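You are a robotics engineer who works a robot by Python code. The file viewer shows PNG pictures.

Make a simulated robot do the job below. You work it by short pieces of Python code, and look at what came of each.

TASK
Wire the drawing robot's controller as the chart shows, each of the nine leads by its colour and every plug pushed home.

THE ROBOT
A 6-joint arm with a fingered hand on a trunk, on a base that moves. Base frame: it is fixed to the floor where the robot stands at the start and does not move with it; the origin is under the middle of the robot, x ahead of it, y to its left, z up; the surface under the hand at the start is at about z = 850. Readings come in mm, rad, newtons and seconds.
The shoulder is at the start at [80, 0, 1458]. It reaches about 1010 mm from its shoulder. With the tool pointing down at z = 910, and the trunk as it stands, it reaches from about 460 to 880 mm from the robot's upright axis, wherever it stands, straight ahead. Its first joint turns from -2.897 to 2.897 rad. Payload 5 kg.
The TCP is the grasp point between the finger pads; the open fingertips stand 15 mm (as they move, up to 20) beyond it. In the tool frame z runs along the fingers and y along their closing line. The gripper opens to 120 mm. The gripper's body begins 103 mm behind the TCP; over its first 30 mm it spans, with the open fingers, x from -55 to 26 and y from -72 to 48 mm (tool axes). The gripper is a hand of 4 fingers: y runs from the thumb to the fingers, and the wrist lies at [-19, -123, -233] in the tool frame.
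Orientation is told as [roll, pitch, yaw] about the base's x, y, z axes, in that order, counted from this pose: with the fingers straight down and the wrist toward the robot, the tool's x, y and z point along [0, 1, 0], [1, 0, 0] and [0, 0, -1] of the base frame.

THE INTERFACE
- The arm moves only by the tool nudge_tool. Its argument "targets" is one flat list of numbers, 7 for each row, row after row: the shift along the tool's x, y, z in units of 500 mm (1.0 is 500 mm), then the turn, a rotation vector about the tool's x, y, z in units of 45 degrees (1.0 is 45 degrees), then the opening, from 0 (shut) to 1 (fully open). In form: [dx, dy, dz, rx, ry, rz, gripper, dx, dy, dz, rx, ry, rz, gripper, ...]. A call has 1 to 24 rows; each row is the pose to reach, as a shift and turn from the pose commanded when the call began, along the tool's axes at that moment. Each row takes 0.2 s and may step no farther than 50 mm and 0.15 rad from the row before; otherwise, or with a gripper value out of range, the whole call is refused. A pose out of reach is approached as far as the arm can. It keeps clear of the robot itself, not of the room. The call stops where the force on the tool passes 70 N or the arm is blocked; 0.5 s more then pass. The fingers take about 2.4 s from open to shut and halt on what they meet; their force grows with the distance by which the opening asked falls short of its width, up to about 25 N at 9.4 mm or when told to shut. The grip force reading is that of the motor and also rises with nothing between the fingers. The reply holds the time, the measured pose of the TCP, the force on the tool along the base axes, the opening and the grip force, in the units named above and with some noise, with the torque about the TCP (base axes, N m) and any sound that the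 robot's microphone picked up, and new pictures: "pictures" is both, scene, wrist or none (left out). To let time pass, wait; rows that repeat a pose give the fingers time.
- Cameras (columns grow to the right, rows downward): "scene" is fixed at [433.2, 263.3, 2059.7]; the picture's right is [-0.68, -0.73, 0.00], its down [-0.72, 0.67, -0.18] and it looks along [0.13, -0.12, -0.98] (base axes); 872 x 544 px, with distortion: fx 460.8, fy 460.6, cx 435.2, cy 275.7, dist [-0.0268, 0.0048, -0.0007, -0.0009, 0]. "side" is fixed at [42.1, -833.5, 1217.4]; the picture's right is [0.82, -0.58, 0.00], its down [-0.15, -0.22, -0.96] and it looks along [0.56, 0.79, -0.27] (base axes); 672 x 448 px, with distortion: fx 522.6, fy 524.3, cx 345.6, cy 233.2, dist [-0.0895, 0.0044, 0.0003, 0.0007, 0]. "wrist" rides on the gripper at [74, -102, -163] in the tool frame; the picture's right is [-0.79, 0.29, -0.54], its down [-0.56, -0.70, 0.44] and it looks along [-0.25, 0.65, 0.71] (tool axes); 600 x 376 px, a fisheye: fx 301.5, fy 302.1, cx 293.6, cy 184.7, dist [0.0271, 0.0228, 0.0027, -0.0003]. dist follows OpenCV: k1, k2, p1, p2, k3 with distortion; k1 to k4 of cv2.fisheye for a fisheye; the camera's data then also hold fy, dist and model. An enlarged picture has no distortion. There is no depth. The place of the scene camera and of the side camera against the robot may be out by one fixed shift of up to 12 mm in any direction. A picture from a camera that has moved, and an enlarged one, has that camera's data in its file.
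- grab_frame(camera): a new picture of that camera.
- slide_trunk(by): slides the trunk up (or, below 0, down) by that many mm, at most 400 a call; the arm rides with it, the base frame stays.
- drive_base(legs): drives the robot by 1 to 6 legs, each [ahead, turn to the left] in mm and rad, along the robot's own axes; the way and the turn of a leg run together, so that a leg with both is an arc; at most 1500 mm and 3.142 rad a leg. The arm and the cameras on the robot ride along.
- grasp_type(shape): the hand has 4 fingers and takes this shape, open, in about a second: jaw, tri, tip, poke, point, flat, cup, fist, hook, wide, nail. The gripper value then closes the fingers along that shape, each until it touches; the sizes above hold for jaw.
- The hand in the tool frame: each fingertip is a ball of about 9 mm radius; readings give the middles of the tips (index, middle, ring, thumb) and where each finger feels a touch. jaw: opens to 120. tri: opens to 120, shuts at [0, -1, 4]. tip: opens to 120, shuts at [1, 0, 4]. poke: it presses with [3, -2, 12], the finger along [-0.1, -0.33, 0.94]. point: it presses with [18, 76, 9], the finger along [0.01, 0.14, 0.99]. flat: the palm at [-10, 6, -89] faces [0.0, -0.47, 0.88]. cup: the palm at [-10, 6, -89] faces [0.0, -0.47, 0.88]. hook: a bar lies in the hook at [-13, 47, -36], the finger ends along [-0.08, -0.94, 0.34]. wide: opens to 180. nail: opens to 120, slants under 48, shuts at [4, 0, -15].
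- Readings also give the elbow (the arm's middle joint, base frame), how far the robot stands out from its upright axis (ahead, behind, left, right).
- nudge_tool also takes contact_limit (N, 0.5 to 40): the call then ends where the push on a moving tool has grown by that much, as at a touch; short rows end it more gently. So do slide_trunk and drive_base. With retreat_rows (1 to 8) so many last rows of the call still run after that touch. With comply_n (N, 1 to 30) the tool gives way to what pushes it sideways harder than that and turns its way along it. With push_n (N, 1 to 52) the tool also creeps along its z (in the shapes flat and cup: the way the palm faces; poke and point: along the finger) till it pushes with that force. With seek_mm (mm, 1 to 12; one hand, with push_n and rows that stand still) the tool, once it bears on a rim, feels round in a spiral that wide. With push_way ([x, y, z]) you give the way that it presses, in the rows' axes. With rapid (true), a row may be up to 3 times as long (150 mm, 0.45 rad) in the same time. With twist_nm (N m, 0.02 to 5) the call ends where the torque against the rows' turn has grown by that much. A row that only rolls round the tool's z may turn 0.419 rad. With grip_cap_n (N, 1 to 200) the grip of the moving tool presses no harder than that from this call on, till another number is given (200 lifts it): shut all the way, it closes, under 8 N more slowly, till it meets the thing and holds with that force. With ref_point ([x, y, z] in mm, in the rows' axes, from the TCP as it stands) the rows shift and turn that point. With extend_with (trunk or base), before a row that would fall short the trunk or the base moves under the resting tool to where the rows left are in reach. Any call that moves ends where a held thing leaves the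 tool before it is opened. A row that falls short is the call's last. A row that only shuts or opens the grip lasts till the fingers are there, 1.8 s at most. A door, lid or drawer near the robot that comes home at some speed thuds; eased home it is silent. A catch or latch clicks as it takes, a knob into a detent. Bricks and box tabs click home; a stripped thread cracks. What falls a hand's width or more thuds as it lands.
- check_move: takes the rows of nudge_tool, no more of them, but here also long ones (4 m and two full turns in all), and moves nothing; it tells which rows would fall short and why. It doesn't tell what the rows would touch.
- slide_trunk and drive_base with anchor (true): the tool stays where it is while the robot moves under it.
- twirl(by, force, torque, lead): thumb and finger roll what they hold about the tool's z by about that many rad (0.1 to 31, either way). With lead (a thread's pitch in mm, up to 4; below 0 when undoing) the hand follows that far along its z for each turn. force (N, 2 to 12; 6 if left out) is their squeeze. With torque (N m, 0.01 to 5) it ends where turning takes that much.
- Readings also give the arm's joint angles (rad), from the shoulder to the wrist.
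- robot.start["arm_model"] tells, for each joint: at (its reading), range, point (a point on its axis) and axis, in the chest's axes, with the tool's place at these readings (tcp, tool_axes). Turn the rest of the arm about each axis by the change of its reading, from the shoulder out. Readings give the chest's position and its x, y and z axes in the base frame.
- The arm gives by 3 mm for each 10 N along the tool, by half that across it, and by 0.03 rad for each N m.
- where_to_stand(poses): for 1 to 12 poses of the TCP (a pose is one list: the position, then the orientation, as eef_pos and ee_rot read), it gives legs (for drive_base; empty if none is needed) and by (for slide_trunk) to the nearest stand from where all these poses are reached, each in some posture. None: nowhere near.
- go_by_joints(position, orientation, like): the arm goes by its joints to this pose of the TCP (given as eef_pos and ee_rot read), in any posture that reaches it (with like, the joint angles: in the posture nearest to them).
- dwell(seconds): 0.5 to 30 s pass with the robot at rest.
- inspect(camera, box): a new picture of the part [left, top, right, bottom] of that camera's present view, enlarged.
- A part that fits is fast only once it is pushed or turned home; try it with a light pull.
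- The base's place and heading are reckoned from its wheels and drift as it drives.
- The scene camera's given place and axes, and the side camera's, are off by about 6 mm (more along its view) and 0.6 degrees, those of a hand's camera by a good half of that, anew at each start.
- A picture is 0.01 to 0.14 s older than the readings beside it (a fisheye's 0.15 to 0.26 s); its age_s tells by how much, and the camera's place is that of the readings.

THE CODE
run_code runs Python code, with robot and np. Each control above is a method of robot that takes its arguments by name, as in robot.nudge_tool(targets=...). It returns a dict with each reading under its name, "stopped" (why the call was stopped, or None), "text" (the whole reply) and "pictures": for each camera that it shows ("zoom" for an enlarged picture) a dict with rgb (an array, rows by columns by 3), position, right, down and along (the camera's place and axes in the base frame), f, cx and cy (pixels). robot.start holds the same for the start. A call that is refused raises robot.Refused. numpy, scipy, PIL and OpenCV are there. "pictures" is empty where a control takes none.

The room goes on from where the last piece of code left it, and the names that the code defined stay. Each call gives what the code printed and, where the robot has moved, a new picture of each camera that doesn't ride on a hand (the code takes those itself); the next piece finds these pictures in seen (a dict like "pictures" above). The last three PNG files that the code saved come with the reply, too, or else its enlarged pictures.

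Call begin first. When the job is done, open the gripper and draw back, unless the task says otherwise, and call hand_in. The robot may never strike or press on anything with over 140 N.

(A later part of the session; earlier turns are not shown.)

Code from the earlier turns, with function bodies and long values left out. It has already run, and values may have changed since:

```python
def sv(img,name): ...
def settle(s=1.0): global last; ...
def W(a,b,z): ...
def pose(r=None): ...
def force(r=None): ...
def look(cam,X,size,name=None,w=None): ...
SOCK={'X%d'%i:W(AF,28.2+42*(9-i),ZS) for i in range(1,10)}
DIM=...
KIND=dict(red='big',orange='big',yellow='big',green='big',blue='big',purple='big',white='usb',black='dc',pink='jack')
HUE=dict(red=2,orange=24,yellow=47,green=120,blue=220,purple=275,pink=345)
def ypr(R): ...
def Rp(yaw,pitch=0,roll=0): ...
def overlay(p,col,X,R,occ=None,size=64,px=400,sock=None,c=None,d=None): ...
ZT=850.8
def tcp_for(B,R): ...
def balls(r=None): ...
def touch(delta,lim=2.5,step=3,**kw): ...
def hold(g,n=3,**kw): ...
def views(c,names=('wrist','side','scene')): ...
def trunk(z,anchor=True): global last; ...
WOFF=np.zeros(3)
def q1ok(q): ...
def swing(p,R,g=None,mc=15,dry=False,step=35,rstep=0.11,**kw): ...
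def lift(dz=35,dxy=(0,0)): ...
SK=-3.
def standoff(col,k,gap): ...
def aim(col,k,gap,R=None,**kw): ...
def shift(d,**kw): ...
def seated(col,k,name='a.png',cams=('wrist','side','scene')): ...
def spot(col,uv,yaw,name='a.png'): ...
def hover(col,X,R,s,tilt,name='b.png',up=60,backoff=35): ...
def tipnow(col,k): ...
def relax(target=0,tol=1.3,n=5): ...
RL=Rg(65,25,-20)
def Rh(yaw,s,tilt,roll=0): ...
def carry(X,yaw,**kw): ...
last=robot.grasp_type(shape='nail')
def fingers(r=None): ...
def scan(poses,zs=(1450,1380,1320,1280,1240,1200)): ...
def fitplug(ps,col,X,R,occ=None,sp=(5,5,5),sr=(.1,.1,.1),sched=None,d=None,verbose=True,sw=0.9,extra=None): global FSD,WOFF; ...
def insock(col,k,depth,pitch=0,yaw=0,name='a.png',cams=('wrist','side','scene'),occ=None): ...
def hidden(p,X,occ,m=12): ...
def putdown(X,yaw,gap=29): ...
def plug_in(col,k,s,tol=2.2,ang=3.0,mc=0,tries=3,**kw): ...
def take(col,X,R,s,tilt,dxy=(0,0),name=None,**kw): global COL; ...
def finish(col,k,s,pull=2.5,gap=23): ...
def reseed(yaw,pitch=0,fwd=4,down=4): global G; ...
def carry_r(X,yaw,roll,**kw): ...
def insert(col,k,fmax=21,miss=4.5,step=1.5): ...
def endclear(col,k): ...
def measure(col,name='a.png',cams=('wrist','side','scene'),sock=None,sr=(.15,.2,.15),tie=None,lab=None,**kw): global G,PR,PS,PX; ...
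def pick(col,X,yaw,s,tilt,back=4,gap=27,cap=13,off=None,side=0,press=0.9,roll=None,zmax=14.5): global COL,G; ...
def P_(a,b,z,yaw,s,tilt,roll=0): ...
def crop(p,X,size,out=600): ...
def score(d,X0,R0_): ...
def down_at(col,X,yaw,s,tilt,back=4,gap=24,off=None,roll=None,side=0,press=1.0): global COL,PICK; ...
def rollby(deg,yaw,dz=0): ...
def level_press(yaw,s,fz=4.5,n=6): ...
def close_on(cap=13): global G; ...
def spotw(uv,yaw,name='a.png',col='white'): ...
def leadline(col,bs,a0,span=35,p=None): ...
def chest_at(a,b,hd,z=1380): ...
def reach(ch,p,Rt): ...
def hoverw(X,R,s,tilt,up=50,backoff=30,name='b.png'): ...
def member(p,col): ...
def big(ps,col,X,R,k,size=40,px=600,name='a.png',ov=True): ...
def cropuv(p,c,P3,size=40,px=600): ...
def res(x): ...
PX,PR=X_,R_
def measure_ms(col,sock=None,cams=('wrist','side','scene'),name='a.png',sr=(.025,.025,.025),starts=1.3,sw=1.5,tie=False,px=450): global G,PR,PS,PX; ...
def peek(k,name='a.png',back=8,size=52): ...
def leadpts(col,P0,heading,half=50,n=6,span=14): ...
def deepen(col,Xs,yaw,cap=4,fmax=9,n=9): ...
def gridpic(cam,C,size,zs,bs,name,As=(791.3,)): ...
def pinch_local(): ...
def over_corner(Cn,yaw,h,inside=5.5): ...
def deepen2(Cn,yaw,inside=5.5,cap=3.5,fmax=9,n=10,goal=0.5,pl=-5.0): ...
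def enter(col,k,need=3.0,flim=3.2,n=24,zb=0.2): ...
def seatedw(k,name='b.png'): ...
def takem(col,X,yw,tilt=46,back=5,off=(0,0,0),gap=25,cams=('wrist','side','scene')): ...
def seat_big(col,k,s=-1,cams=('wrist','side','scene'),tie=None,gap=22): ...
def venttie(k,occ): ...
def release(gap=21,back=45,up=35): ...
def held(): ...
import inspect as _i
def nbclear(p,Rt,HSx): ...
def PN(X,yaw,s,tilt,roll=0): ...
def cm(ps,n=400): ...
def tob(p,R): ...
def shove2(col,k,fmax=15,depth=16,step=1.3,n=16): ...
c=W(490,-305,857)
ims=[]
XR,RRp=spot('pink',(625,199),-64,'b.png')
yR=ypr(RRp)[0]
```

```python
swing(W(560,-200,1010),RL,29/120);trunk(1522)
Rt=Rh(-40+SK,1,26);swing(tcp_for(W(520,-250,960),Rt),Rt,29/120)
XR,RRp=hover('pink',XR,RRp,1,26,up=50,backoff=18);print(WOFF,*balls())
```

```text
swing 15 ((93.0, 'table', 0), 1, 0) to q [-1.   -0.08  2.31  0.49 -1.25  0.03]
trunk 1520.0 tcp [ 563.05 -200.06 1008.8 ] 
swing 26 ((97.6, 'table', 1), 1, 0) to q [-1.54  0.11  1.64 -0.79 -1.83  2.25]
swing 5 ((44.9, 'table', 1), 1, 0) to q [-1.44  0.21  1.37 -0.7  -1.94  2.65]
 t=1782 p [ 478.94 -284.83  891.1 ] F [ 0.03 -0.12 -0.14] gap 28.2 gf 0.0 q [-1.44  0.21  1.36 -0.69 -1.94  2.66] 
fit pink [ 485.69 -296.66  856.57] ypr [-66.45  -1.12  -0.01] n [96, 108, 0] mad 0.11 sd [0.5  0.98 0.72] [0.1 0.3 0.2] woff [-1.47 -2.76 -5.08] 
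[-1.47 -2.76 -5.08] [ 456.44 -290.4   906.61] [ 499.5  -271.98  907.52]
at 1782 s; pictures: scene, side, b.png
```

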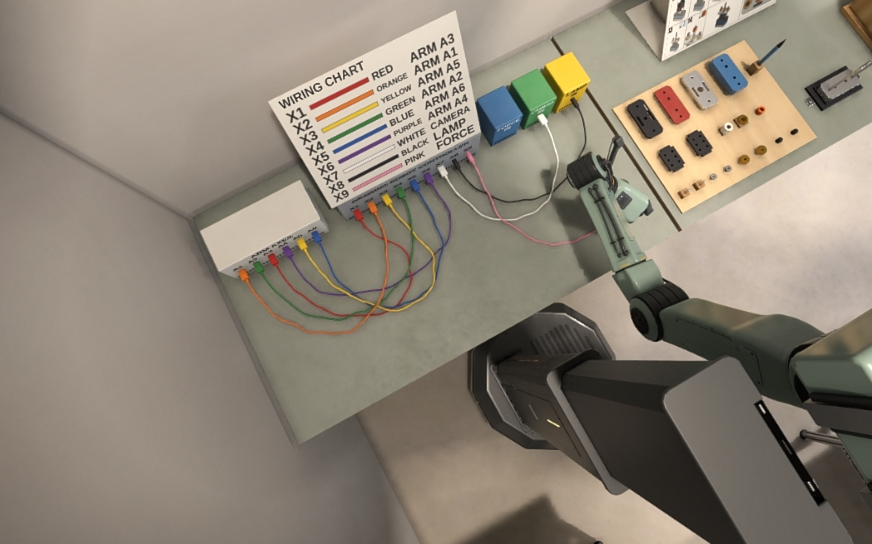

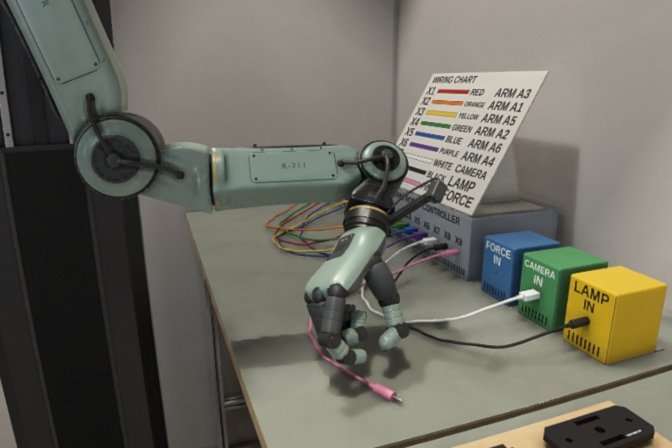

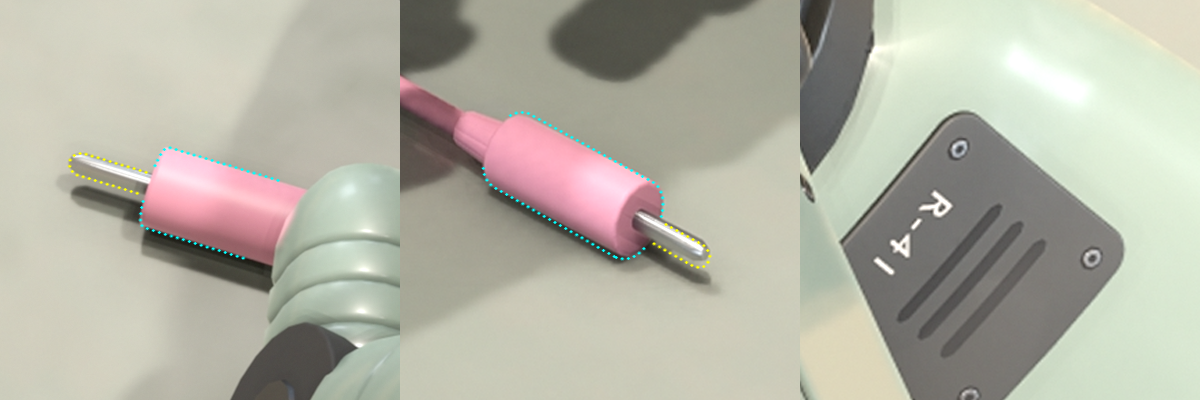

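```python
ps0=views(XR,('wrist','side'));occ=fingers()
for D_ in (13,12.5,12,11.5):
    DIM['jack']['W']=DIM['jack']['H']=D_
    ps=[dict(p) for p in ps0];X0=np.r_[485.56,-297.14,ZT+D_/2]
    X_,R_=fitplug(ps,'pink',X0,Rp(-66.2),occ,sp=(.5,.5,.2),sr=(.01,.02,.05),sw=2.5)
```

```text
fit pink [ 485.28 -297.37  857.19] ypr [-66.46  -1.14  -0.  ] n [96, 108] mad 0.11 sd [0.15 0.27 0.17] [0.1 0.3 0.2] woff [-1.7  -2.65 -7.32] 
fit pink [ 485.43 -297.23  857.  ] ypr [-66.14  -0.38   0.  ] n [95, 105] mad 0.06 sd [0.15 0.27 0.17] [0.1 0.3 0.2] woff [-0.1  -1.27 -2.54] 
fit pink [ 485.53 -297.12  856.82] ypr [-65.61  -1.38   0.01] n [84, 105] mad 0.12 sd [0.16 0.28 0.17] [0.1 0.3 0.2] woff [1.75 0.22 2.77] 
fit pink [ 485.52 -297.13  856.57] ypr [-65.23  -1.51   0.01] n [87, 103] mad 0.18 sd [0.17 0.29 0.17] [0.1 0.3 0.3] woff [2.63 0.85 5.04]
at 1782 s; pictures: 3061_zoom.png, 3062_zoom.png
```

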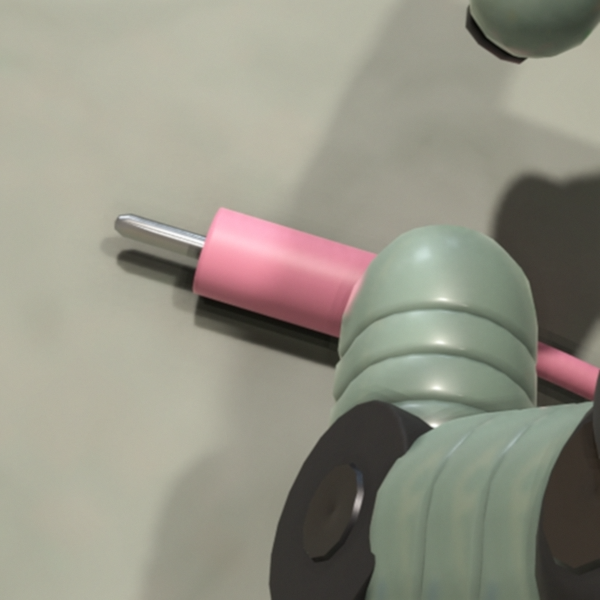

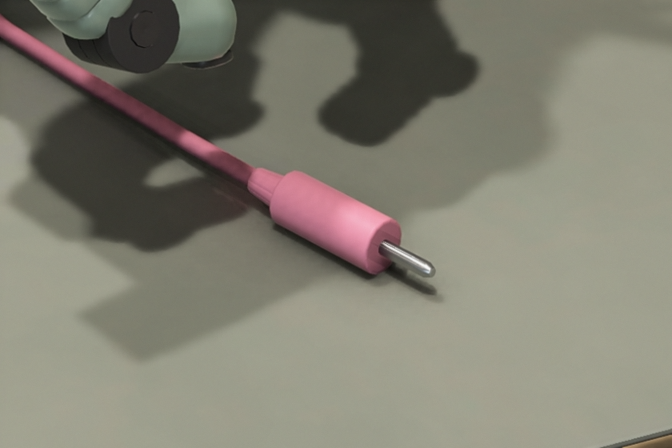

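```python
DIM['jack']['W']=DIM['jack']['H']=12.4;XR=W(485.45,-297.2,857);yR=-66.1;RRp=Rp(yR)
down_at('pink',XR,yR,1,25,back=5.5,gap=24,press=0,off=[0.3,-0.9,0],roll=0.5)
if force()[2]<1.5: touch([0,0,-6],2.5,step=2)
level_press(yR,1,fz=4.6);print(*balls(),force(),last.get('touch'))
ps=views(XR);sv(np.hstack([overlay(p,'pink',XR,RRp,size=70,px=450) for p in ps]),'a.png')
```

```text
>> stopped in row 7: the force on the tool changed by as much as was asked; the commanded pose now lies on the row's line, as far along as the tool got
down [ 462.98 -299.93  858.73] [ 504.24 -282.21  861.25] want [ 483.52 -293.07] [ 0.49 -0.28  0.9 ] [None, None, None, [-1.7, -18.2, -6.4]]
  >> stopped in row 2: the force on the tool changed by as much as was asked; the commanded pose now lies on the row's line, as far along as the tool got
  roll 1.5 [ 463.48 -298.91  859.01] [ 503.52 -282.45  860.29] [-0.22  0.54  3.45] [[-3.5, 25.2, -8.0], None, None, [-2.6, -14.8, -6.0]]
  roll 0 [ 462.78 -300.13  859.76] [ 503.51 -283.01  861.8 ] [-1.18 -0.37  6.31] [[-3.4, 24.3, -8.6], None, None, [-2.7, -14.8, -5.7]]
[ 462.78 -300.13  859.76] [ 503.51 -283.01  861.8 ] [-1.18 -0.37  6.31] [[-3.4, 24.3, -8.6], None, None, [-2.7, -14.8, -5.7]]
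at 1790 s; pictures: scene, side, a.png
```

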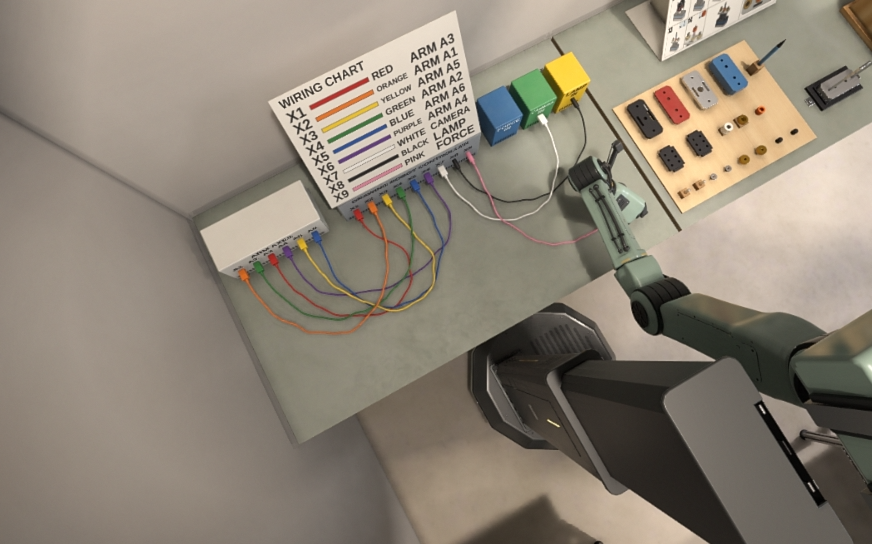

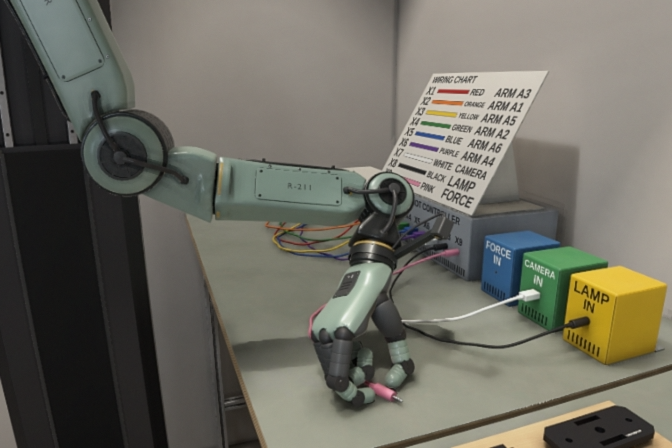

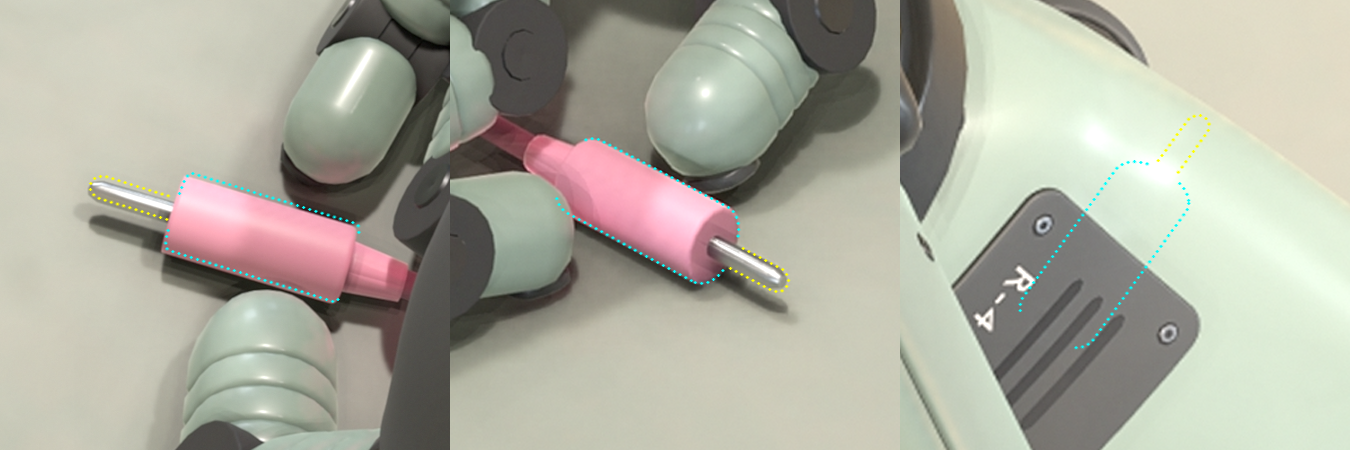

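```python
close_on(10);lift(28,(3,3));print(last.get('touch'),*balls());hold(0.0,4,grip_cap_n=14);print(last.get('touch'),last['gripper_force'])
reseed(-65,0,fwd=4,down=3.5);measure('pink',cams=('wrist','side'),sr=(.01,.2,.15))
```

```text
shut [ 474.03 -297.42  858.72] [ 495.51 -285.99  860.82] gap 6.1 10.3 [-0.06  0.22  3.91] [[2.5, 5.3, -12.7], None, None, [2.6, -6.9, -12.8]]
 t=1795 p [ 487.03 -293.91  872.9 ] F [-0.24  0.39 -0.69] gap 5.8 gf 4.5 q [-1.41  0.23  1.3  -0.66 -1.87  2.67] 
[[3.7, 4.6, -12.5], None, None, [1.9, -6.9, -14.5]] [ 475.63 -296.63  887.67] [ 499.03 -284.72  890.72]
[[4.3, 4.3, -13.4], None, None, [2.9, -6.7, -12.8]] 6.6
fit pink [ 489.86 -296.44  884.78] ypr [-64.2    0.78  -0.01] n [96, 82] mad 0.09 sd [0.41 0.75 0.5 ] [0.1 0.3 0.3] woff [ 0.8  -0.66 -0.06] pinch 0.9
  moved in hand [ 2.15 -0.96 -0.05] [ 0.   -0.78  0.8 ]  pinch at [-6.09  1.05  3.63]
at 1796 s; pictures: scene, side, a.png
```

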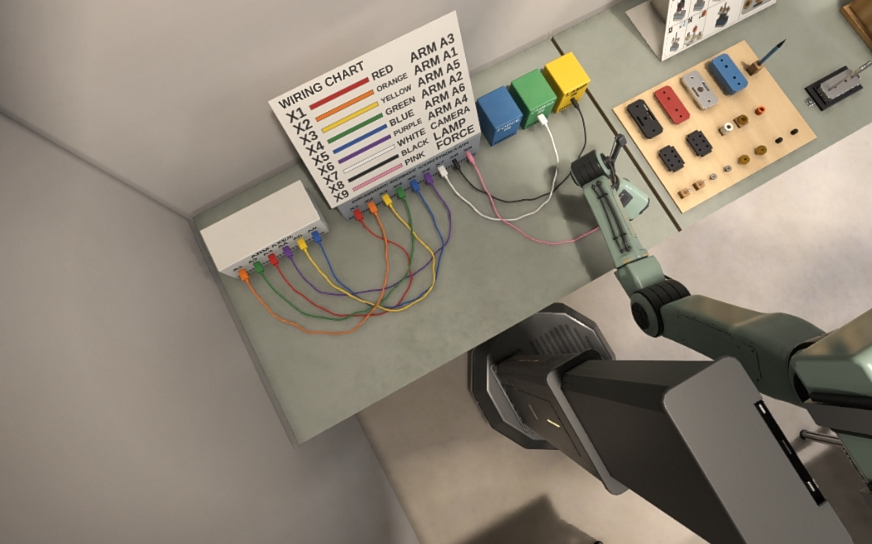

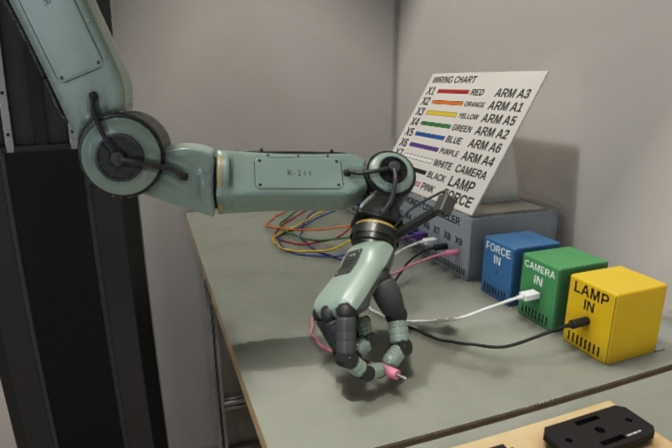

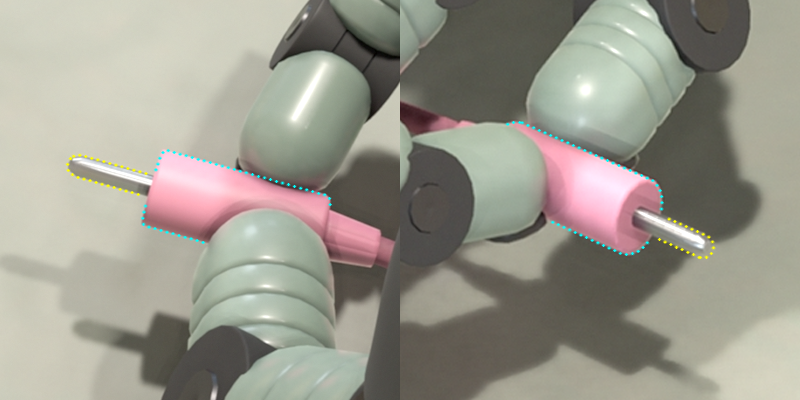

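```python
hold(0.0,2,grip_cap_n=18)
carry(W(520,-272,902),-45,mc=5);carry(W(570,-228,928),-24);print(last.get('touch'));trunk(1430)
carry(W(650,-150,932),-8);print(last.get('touch'));carry_r(W(725,-94,908),0,-16,mc=5);settle(.6);print(last.get('touch'))
measure('pink',sock='FORCE',sr=(.01,.2,.15))
```

```text
t=1798 p [ 517.13 -271.    892.1 ] F [ 0.03  0.63 -0.9 ] gap 4.6 gf 7.9 q [-1.47  0.16  1.46 -0.71 -1.77  2.4 ] 
 t=1799 p [ 568.36 -225.36  915.1 ] F [0.65 0.28 1.  ] gap 4.6 gf 8.3 q [-1.56  0.13  1.57 -0.73 -1.65  2.14] 
[[3.7, 4.6, -12.3], None, None, [3.3, -7.2, -12.9]]
trunk 1429.3 tcp [ 568.32 -225.58  915.4 ] 
 t=1804 p [ 645.46 -152.8   918.5 ] F [-0.41 -0.01  0.7 ] gap 4.7 gf 7.8 q [-1.68  0.25  1.68 -0.71 -1.72  1.86] 
[[3.4, 3.9, -11.8], None, None, [2.9, -7.1, -13.8]]
 t=1806 p [719.73 -97.81 898.2 ] F [-0.29 -0.08  0.  ] gap 4.7 gf 8.4 q [-1.84  0.42  1.23 -0.98 -1.56  1.99] 
[[2.4, 3.5, -12.2], None, None, [3.5, -6.3, -12.9]]
fit pink [723.96 -92.32 909.97] ypr [ -1.06   1.12 -16.02] n [95, 22, 58] mad 0.05 sd [0.17 0.11 0.13] [0.1 0.4 0.3] woff [-0.74 -0.33  0.08] pinch 0.4
  moved in hand [0.44 0.52 1.09] [ 0.   -0.86 -1.42]  pinch at [-6.73 -0.03  2.97]
  TIP-SOCKET [-39.35   0.96   9.61] ypr [ -1.06   1.12 -16.02]
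at 1806 s; pictures: scene, side, a.png
```

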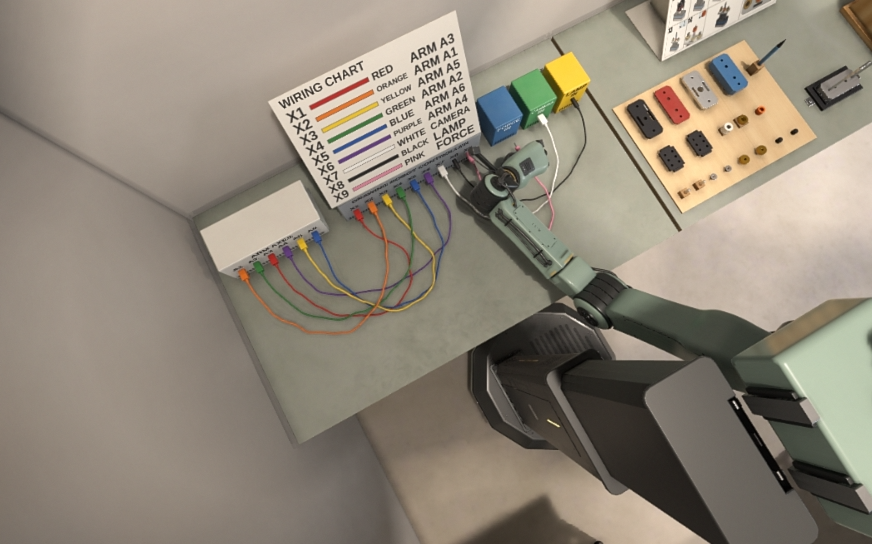

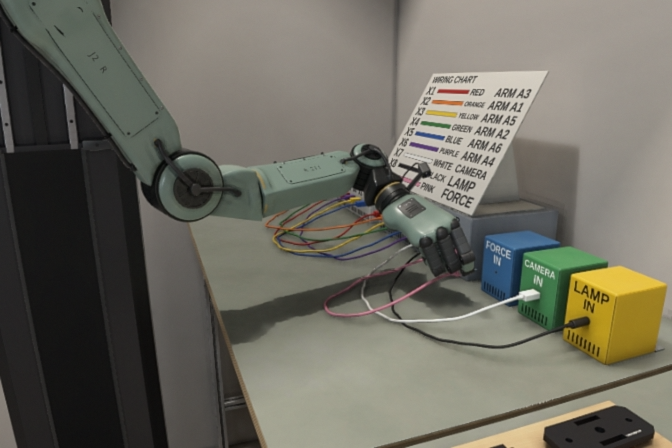

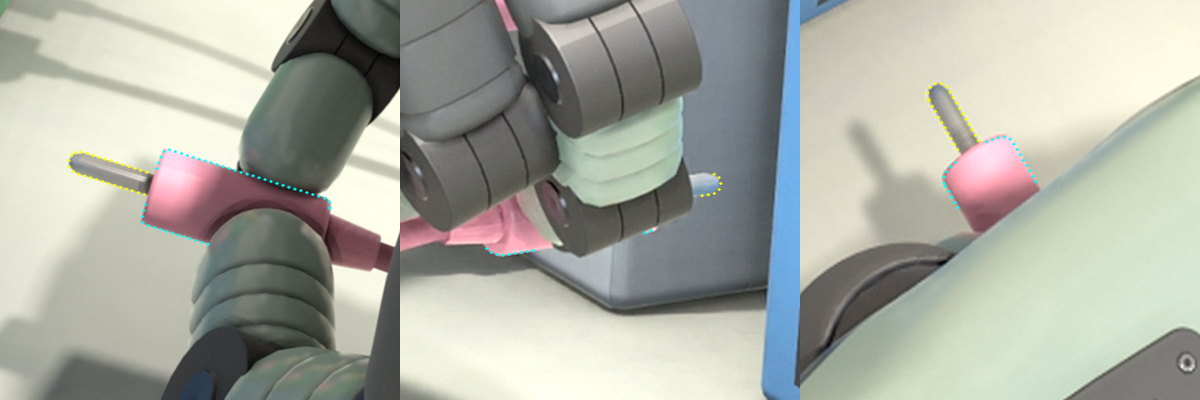

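```python
endclear('pink','FORCE');hold(0.0,2,grip_cap_n=24);aim('pink','FORCE',8);settle(.7)
measure('pink',sock='FORCE',sr=(.01,.03,.03),name=None)
c=SOCK['FORCE']-[12,0,0]
sv(np.vstack([np.hstack([overlay(p,'pink',None,PR,None,size=52,px=450,c=c) for p in PS]),np.hstack([overlay(p,'pink',PX,PR,fingers(),size=52,px=450,c=c,sock='FORCE') for p in PS])]),'a.png');print(last.get('touch'),last['gripper_force'])
```

```text
at full depth [-1.82  0.6   0.92 -0.98 -1.46  2.06] 0.0 (6.7, 'small', 2) (8.8, 'chart', 15)
fit pink [755.77 -93.47 900.66] ypr [  0.29  -0.24 -16.01] n [96, 18, 48] mad 0.05 sd [0.16 0.13 0.15] [0.1 0.6 0.4] woff [ 0.12 -1.26  1.1 ] pinch 1.0
  moved in hand [ 0.24  0.57 -0.59] [0.   0.18 0.26]  pinch at [-6.65 -0.56  3.91]
  TIP-SOCKET [-7.53  0.48 -0.35] ypr [  0.29  -0.24 -16.01]
[[4.9, 3.9, -10.5], None, None, [4.1, -8.4, -12.0]] 10.8
at 1809 s; pictures: scene, side, a.png
```

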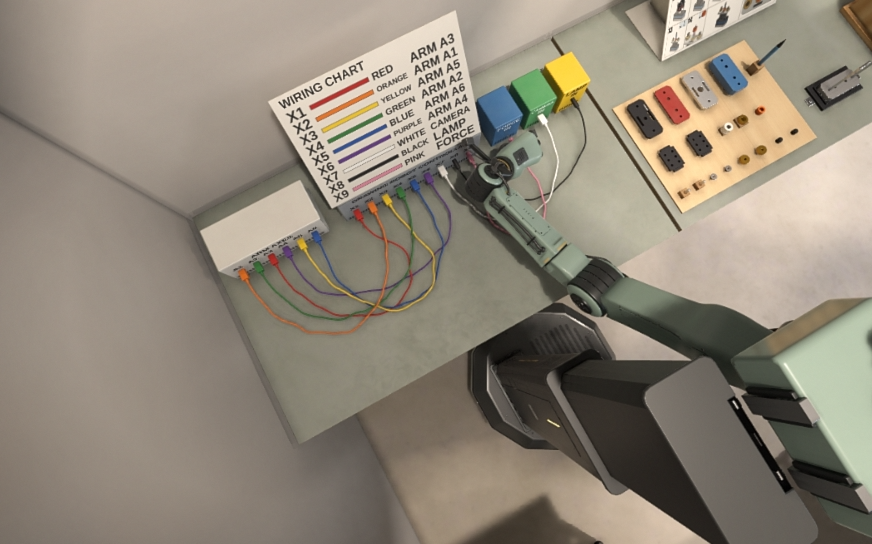

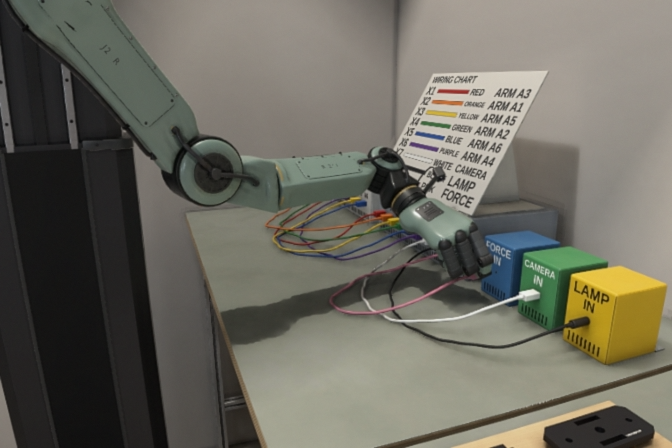

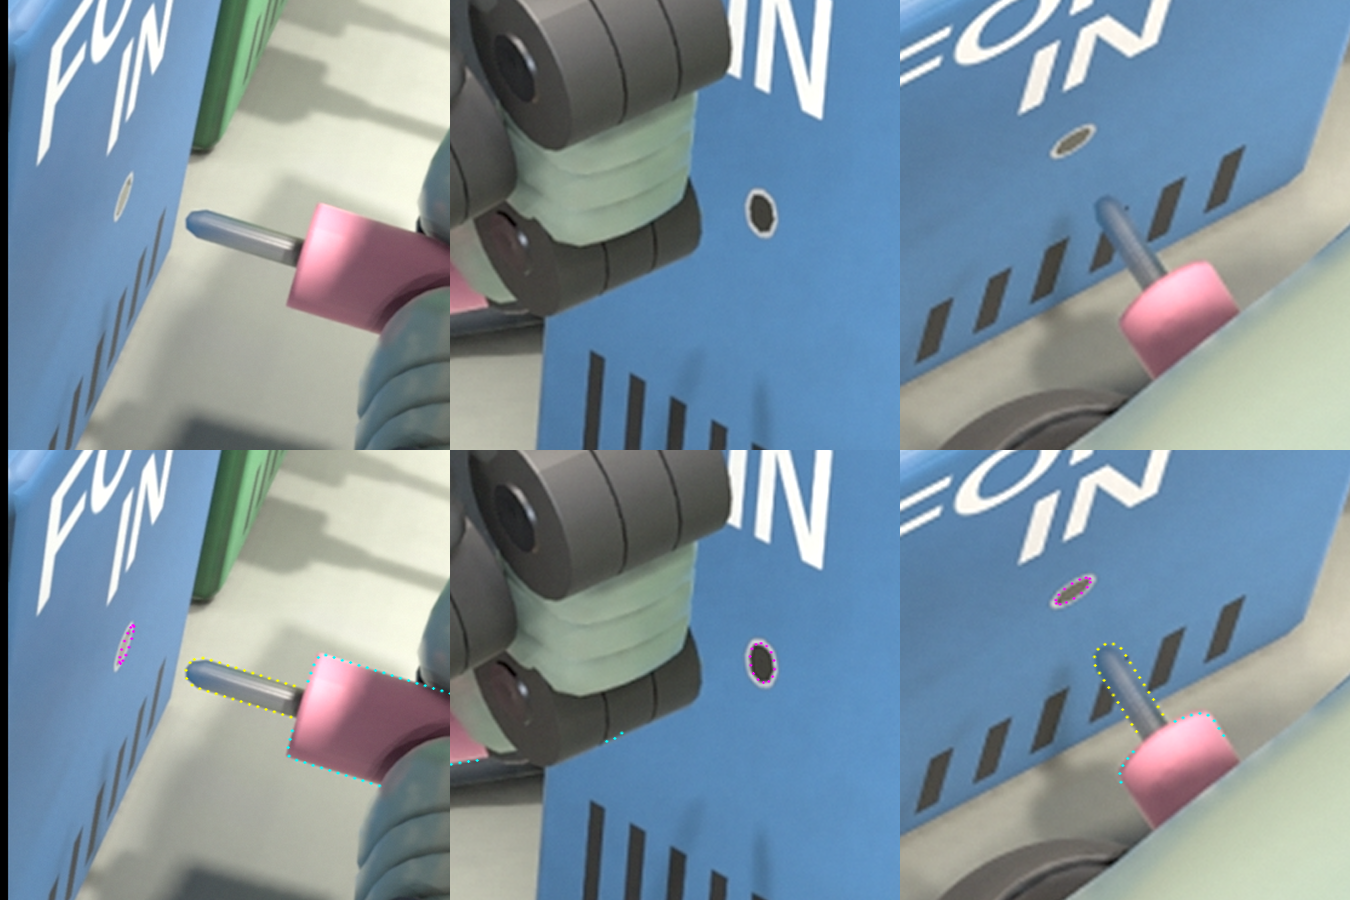

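```python
carry_r(standoff('pink','FORCE',4),0,-11,mc=0);ok=enter('pink','FORCE',need=4,flim=2.4,zb=0.2);print(ok,force(),last.get('touch'));peek('FORCE')
```

```text
t=1810 p [757.2  -98.28 888.9 ] F [ 0.12 -0.07  0.7 ] gap 4.0 gf 10.4 q [-1.8   0.52  1.1  -0.89 -1.49  1.99] 
-1.2(0.4,-0.2)F0.2,0,-0 -0.3(-1.5,-0.6)F-0.1,-0,-0 0.1(-0.6,-0.3)F-0.3,0,0 0.1(-0.6,-0.3)F-0.2,-0,-0 1.3(2.1,0.9)F-0.9,-0,-1 3.5(0.4,0.7)F-0.2,-0,-0 4.3(-0.2,2.1)F-0.9,0,-1
entered [ 4.25 -0.22  2.13] [-0.87  0.31 -0.7 ]
True [-0.87  0.31 -0.7 ] [[4.4, 3.8, -11.2], None, None, [3.5, -7.4, -9.8]]
at 1815 s; pictures: scene, side, a.png
```

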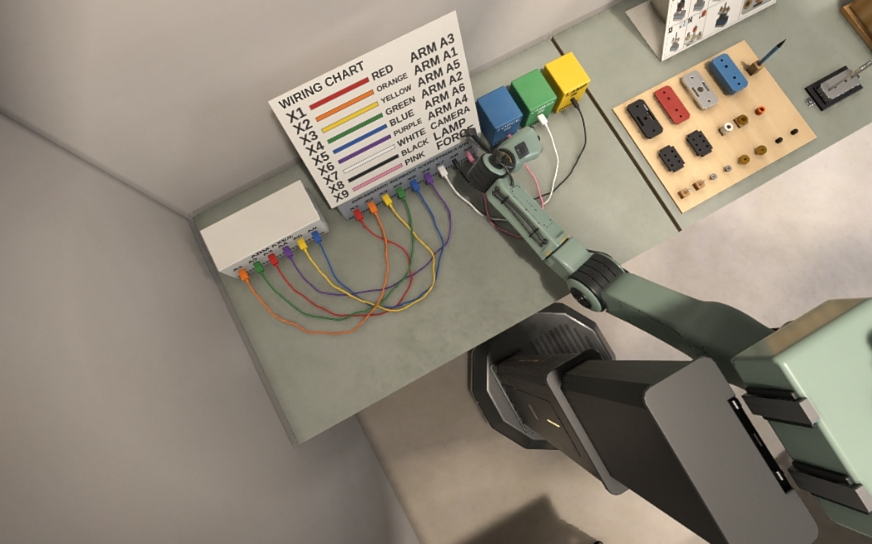

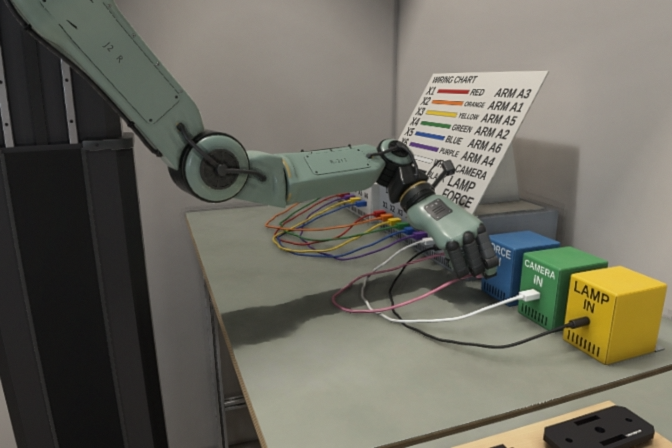

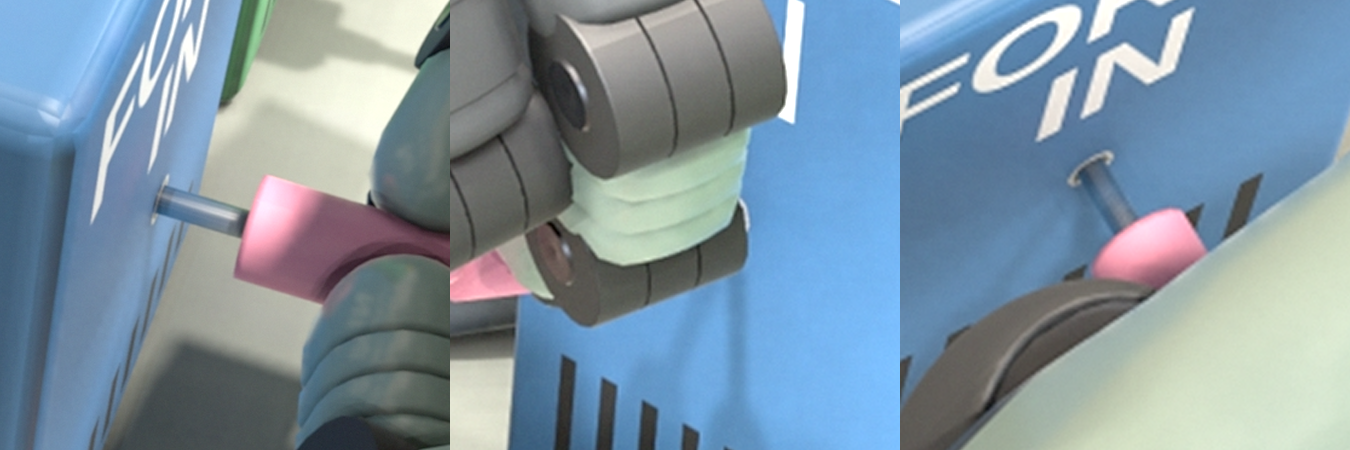

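```python
shift([1.0,0,-1.2]);print(tipnow('pink','FORCE'),force());snap=shove2('pink','FORCE',depth=17);peek('FORCE')
```

```text
[ 6.41 -0.97  0.42] [-1.6   1.28 -0.16]
6.8(-0.5,-0.1) F-2.6,2.0,1.0 [[0.5, 3.3, -7.9], None, None, [5.2, -7.7, -8.4]] 24.3
7.3(1.8,-0.2) F-4.3,1.8,0.8 [[1.5, 3.1, -7.8], None, None, [5.0, -7.3, -7.7]] 23.4
7.8(1.7,-0.4) F-7.0,1.9,0.4 [[0.9, 3.9, -7.4], None, None, [5.0, -8.7, -8.3]] 24.2
9.4(1.6,-1.4) F-4.4,2.2,0.0 [[1.4, 2.4, -7.9], None, None, [4.5, -8.2, -7.8]] 23.5
10.0(1.4,0.5) F-4.6,1.9,-0.4 [[1.3, 2.4, -8.6], None, None, [3.7, -8.5, -7.6]] 23.5
10.1(1.4,0.4) F-6.2,1.4,-0.0 [[0.7, 4.5, -7.7], None, None, [4.4, -8.4, -8.4]] 23.5
9.8(1.4,-0.4) F-8.8,1.4,1.0 [[1.1, 4.0, -7.6], None, None, [4.6, -6.5, -9.3]] 23.8
12.5(1.2,0.3) F-9.3,1.3,0.6 [[2.7, 4.4, -9.1], None, None, [2.5, -6.5, -9.3]] 24.4
13.1(0.8,0.2) F-10.5,0.7,2.4 [[2.2, 4.1, -9.0], None, None, [2.9, -6.9, -10.0]] 24.4
14.5(1.3,-0.4) F-11.8,0.6,2.9 [[2.3, 3.9, -10.1], None, None, [3.0, -6.5, -10.0]] 24.4
13.9(0.7,0.8) F-12.3,0.2,1.8 [[2.5, 4.4, -10.2], None, None, [2.4, -6.9, -9.4]] 24.6
14.2(1.0,0.6) F-14.6,-0.2,1.9 [[2.4, 3.8, -10.9], None, None, [1.5, -6.5, -8.5]] 24.6
17.0(0.6,0.2) F-13.1,0.2,1.7 [[3.2, 4.3, -10.5], None, None, [3.4, -7.7, -8.4]] 24.0
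  >> heard: snap
19.3(1.1,0.5) F-11.6,0.5,1.8 [[2.3, 3.9, -10.3], None, None, [2.8, -7.1, -9.1]] 24.0
at 1826 s; pictures: scene, side, a.png
```

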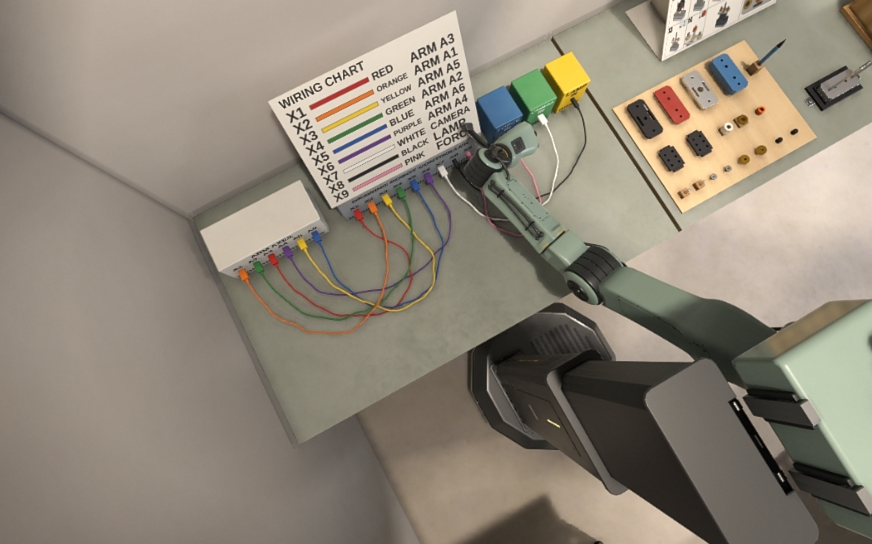

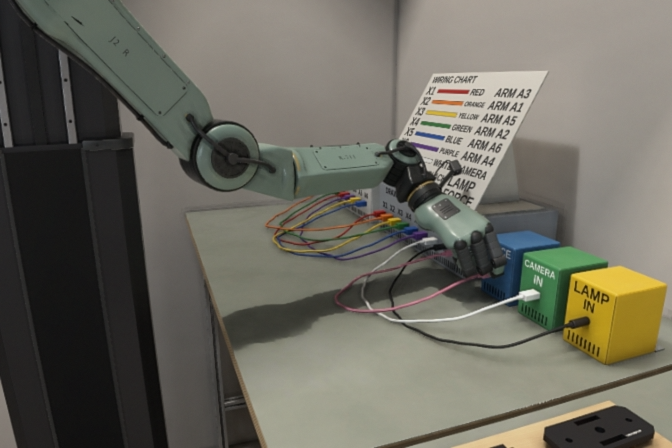

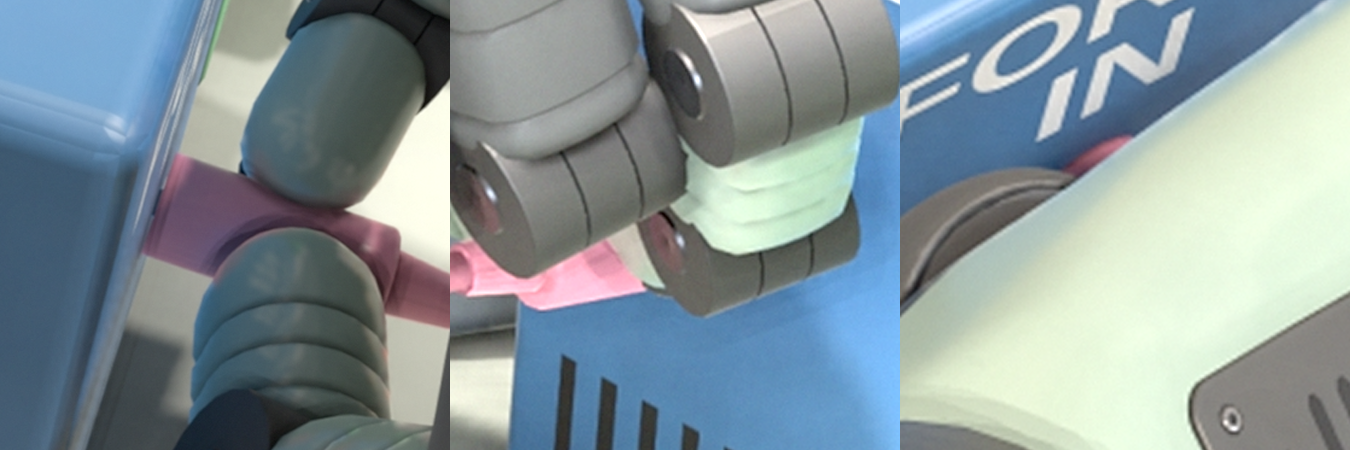

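```python
relax();relax(2.5,1.0);relax(0,1.5);release(19)
p,Rt=pose();swing(p+[-55,0,40],Rh(20,1,36),mc=0);settle(.5);seated('pink','FORCE','b.png');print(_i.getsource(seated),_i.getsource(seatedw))
```

```text
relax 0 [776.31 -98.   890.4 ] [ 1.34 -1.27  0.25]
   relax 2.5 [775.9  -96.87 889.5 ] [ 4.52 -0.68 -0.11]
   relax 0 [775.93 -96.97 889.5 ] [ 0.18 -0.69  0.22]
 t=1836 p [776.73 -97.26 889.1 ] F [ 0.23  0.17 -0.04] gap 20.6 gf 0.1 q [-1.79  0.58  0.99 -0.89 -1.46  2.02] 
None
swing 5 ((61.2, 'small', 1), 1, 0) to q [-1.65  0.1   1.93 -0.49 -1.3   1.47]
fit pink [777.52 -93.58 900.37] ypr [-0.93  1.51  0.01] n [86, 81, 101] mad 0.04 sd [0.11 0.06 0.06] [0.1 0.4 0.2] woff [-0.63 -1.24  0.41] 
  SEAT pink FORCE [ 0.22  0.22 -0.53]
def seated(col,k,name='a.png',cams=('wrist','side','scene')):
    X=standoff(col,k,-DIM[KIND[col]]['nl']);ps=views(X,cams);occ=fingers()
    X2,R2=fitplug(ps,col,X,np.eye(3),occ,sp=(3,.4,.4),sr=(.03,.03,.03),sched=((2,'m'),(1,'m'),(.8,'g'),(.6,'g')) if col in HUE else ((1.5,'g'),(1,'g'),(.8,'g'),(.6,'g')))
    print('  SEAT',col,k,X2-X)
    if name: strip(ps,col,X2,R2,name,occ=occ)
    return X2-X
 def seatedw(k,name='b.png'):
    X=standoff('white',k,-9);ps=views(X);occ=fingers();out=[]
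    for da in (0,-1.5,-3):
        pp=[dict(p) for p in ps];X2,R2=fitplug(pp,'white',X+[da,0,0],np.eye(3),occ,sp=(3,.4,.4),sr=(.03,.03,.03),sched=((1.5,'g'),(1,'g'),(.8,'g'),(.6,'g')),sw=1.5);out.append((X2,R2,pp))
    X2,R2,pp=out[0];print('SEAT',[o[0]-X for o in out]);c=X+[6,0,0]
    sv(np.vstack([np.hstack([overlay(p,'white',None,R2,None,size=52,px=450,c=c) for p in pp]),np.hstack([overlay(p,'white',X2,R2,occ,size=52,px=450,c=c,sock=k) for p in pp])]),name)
at 1840 s; pictures: scene, side, b.png
```

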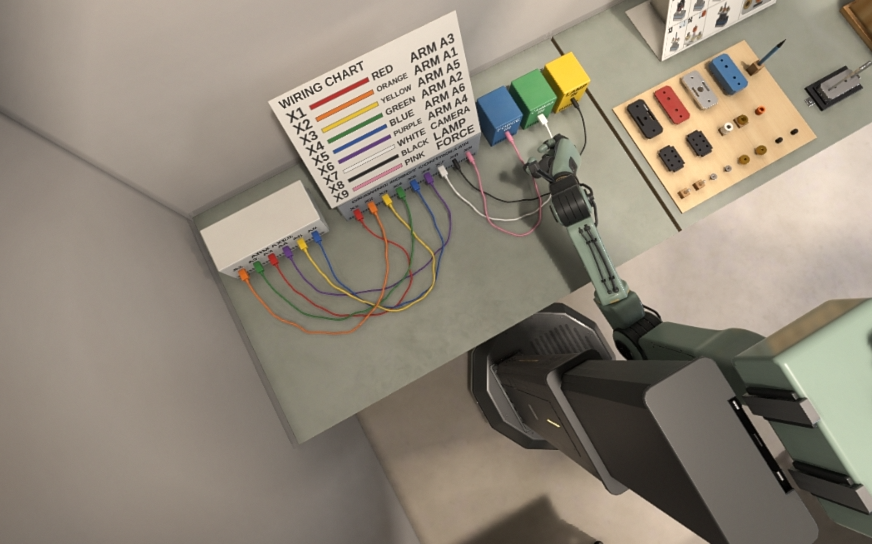

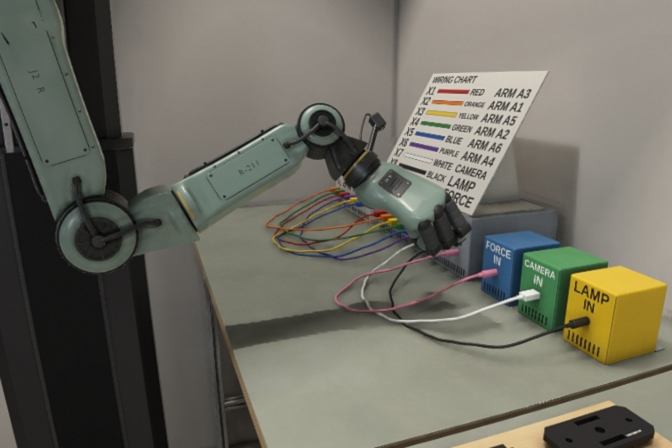

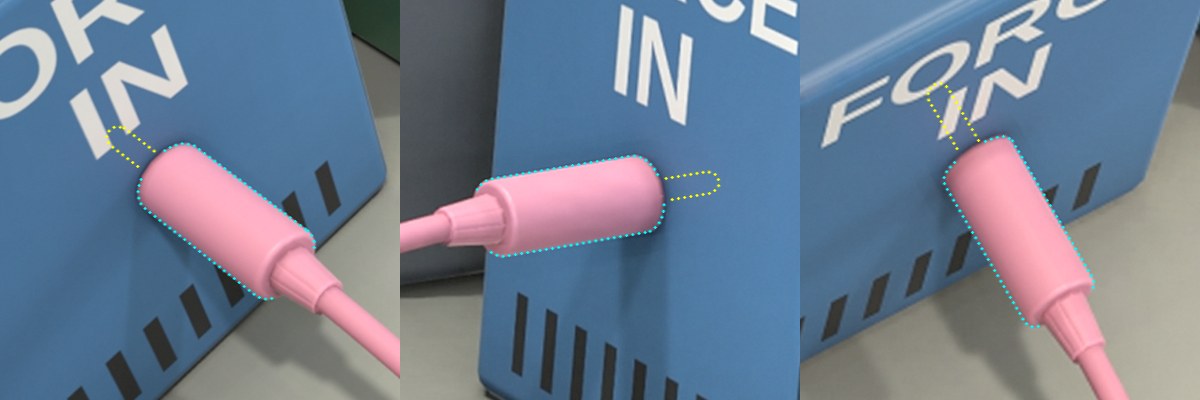

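```python
swing(W(560,-220,1080),RL,29/120);settle(1.0)
ALL=[('red','X1'),('orange','X2'),('yellow','X3'),('green','X4'),('blue','X5'),('purple','X6'),('white','X7'),('black','X8'),('pink','X9'),('orange','A1'),('green','A2'),('red','A3'),('purple','A4'),('yellow','A5'),('blue','A6'),('pink','FORCE'),('white','CAMERA'),('black','LAMP')]
import io,contextlib
res={};tiles=[]
for col,k in ALL:
    X=standoff(col,k,-DIM[KIND[col]]['nl']);ps=views(X,('side','scene'))
    X2,R2=fitplug(ps,col,X,np.eye(3),None,sp=(3,.4,.4),sr=(.03,.03,.03),sched=((2,'m'),(1,'m'),(.8,'g'),(.6,'g')) if col in HUE else ((1.5,'g'),(1,'g'),(.8,'g'),(.6,'g')),verbose=False)
    res[k]=X2-X;print(col,k,X2-X,ypr(R2))
    tiles.append(overlay(ps[1],col,None,R2,None,size=64,px=250,c=X+[10,0,6]))
sv(np.vstack([np.hstack(tiles[i:i+6]) for i in (0,6,12)]),'a.png')
from PIL import Image
Image.fromarray(robot.inspect(camera='scene',box=[190,0,630,350])['pictures']['zoom']['rgb']).resize((1300,1034),Image.LANCZOS).save('b.png')
```

```text
swing 9 ((119.7, 'small', 3), 1, 0) to q [-0.95 -0.    2.34  0.52 -1.36  0.05]
red X1 [ 0.06 -0.05 -0.13] [-0.09  0.41 -0.06]
orange X2 [-0.07  0.38 -0.16] [-1.31  0.1   0.96]
yellow X3 [ 0.01 -0.8  -0.01] [1.84 0.32 0.36]
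green X4 [ 0.09  0.31 -0.09] [-1.05 -0.62 -2.09]
blue X5 [-0.05 -0.16 -0.18] [ 0.36 -0.44  0.97]
purple X6 [ 0.3   0.3  -0.27] [-1.67 -0.59 -1.25]
white X7 [-0.09 -0.12 -0.25] [-0.15  0.42  0.64]
black X8 [ 0.27  0.09 -0.67] [-0.31  1.73  0.  ]
pink X9 [ 0.09  0.07 -0.2 ] [-0.23  0.56  0.  ]
orange A1 [ 0.1  -0.39 -0.42] [ 1.35  0.45 -0.49]
green A2 [-0.35 -0.44 -0.79] [1.25 1.05 2.32]
red A3 [-0.18 -0.46 -0.29] [ 1.6  -0.5   1.85]
purple A4 [-0.02  0.12 -0.45] [ 0.07 -0.58  2.57]
yellow A5 [ 0.19  0.05 -0.11] [0.24 0.4  1.46]
blue A6 [-0.01  0.58 -0.23] [-0.74  0.29  0.23]
pink FORCE [ 0.25  0.23 -0.53] [-0.74  1.34  0.01]
white CAMERA [-0.15 -0.06 -0.32] [ 0.14  0.85 -0.46]
black LAMP [ 0.28  0.02 -0.66] [-0.03  1.78 -0.  ]
at 1843 s; pictures: scene, side, a.png, b.png
```

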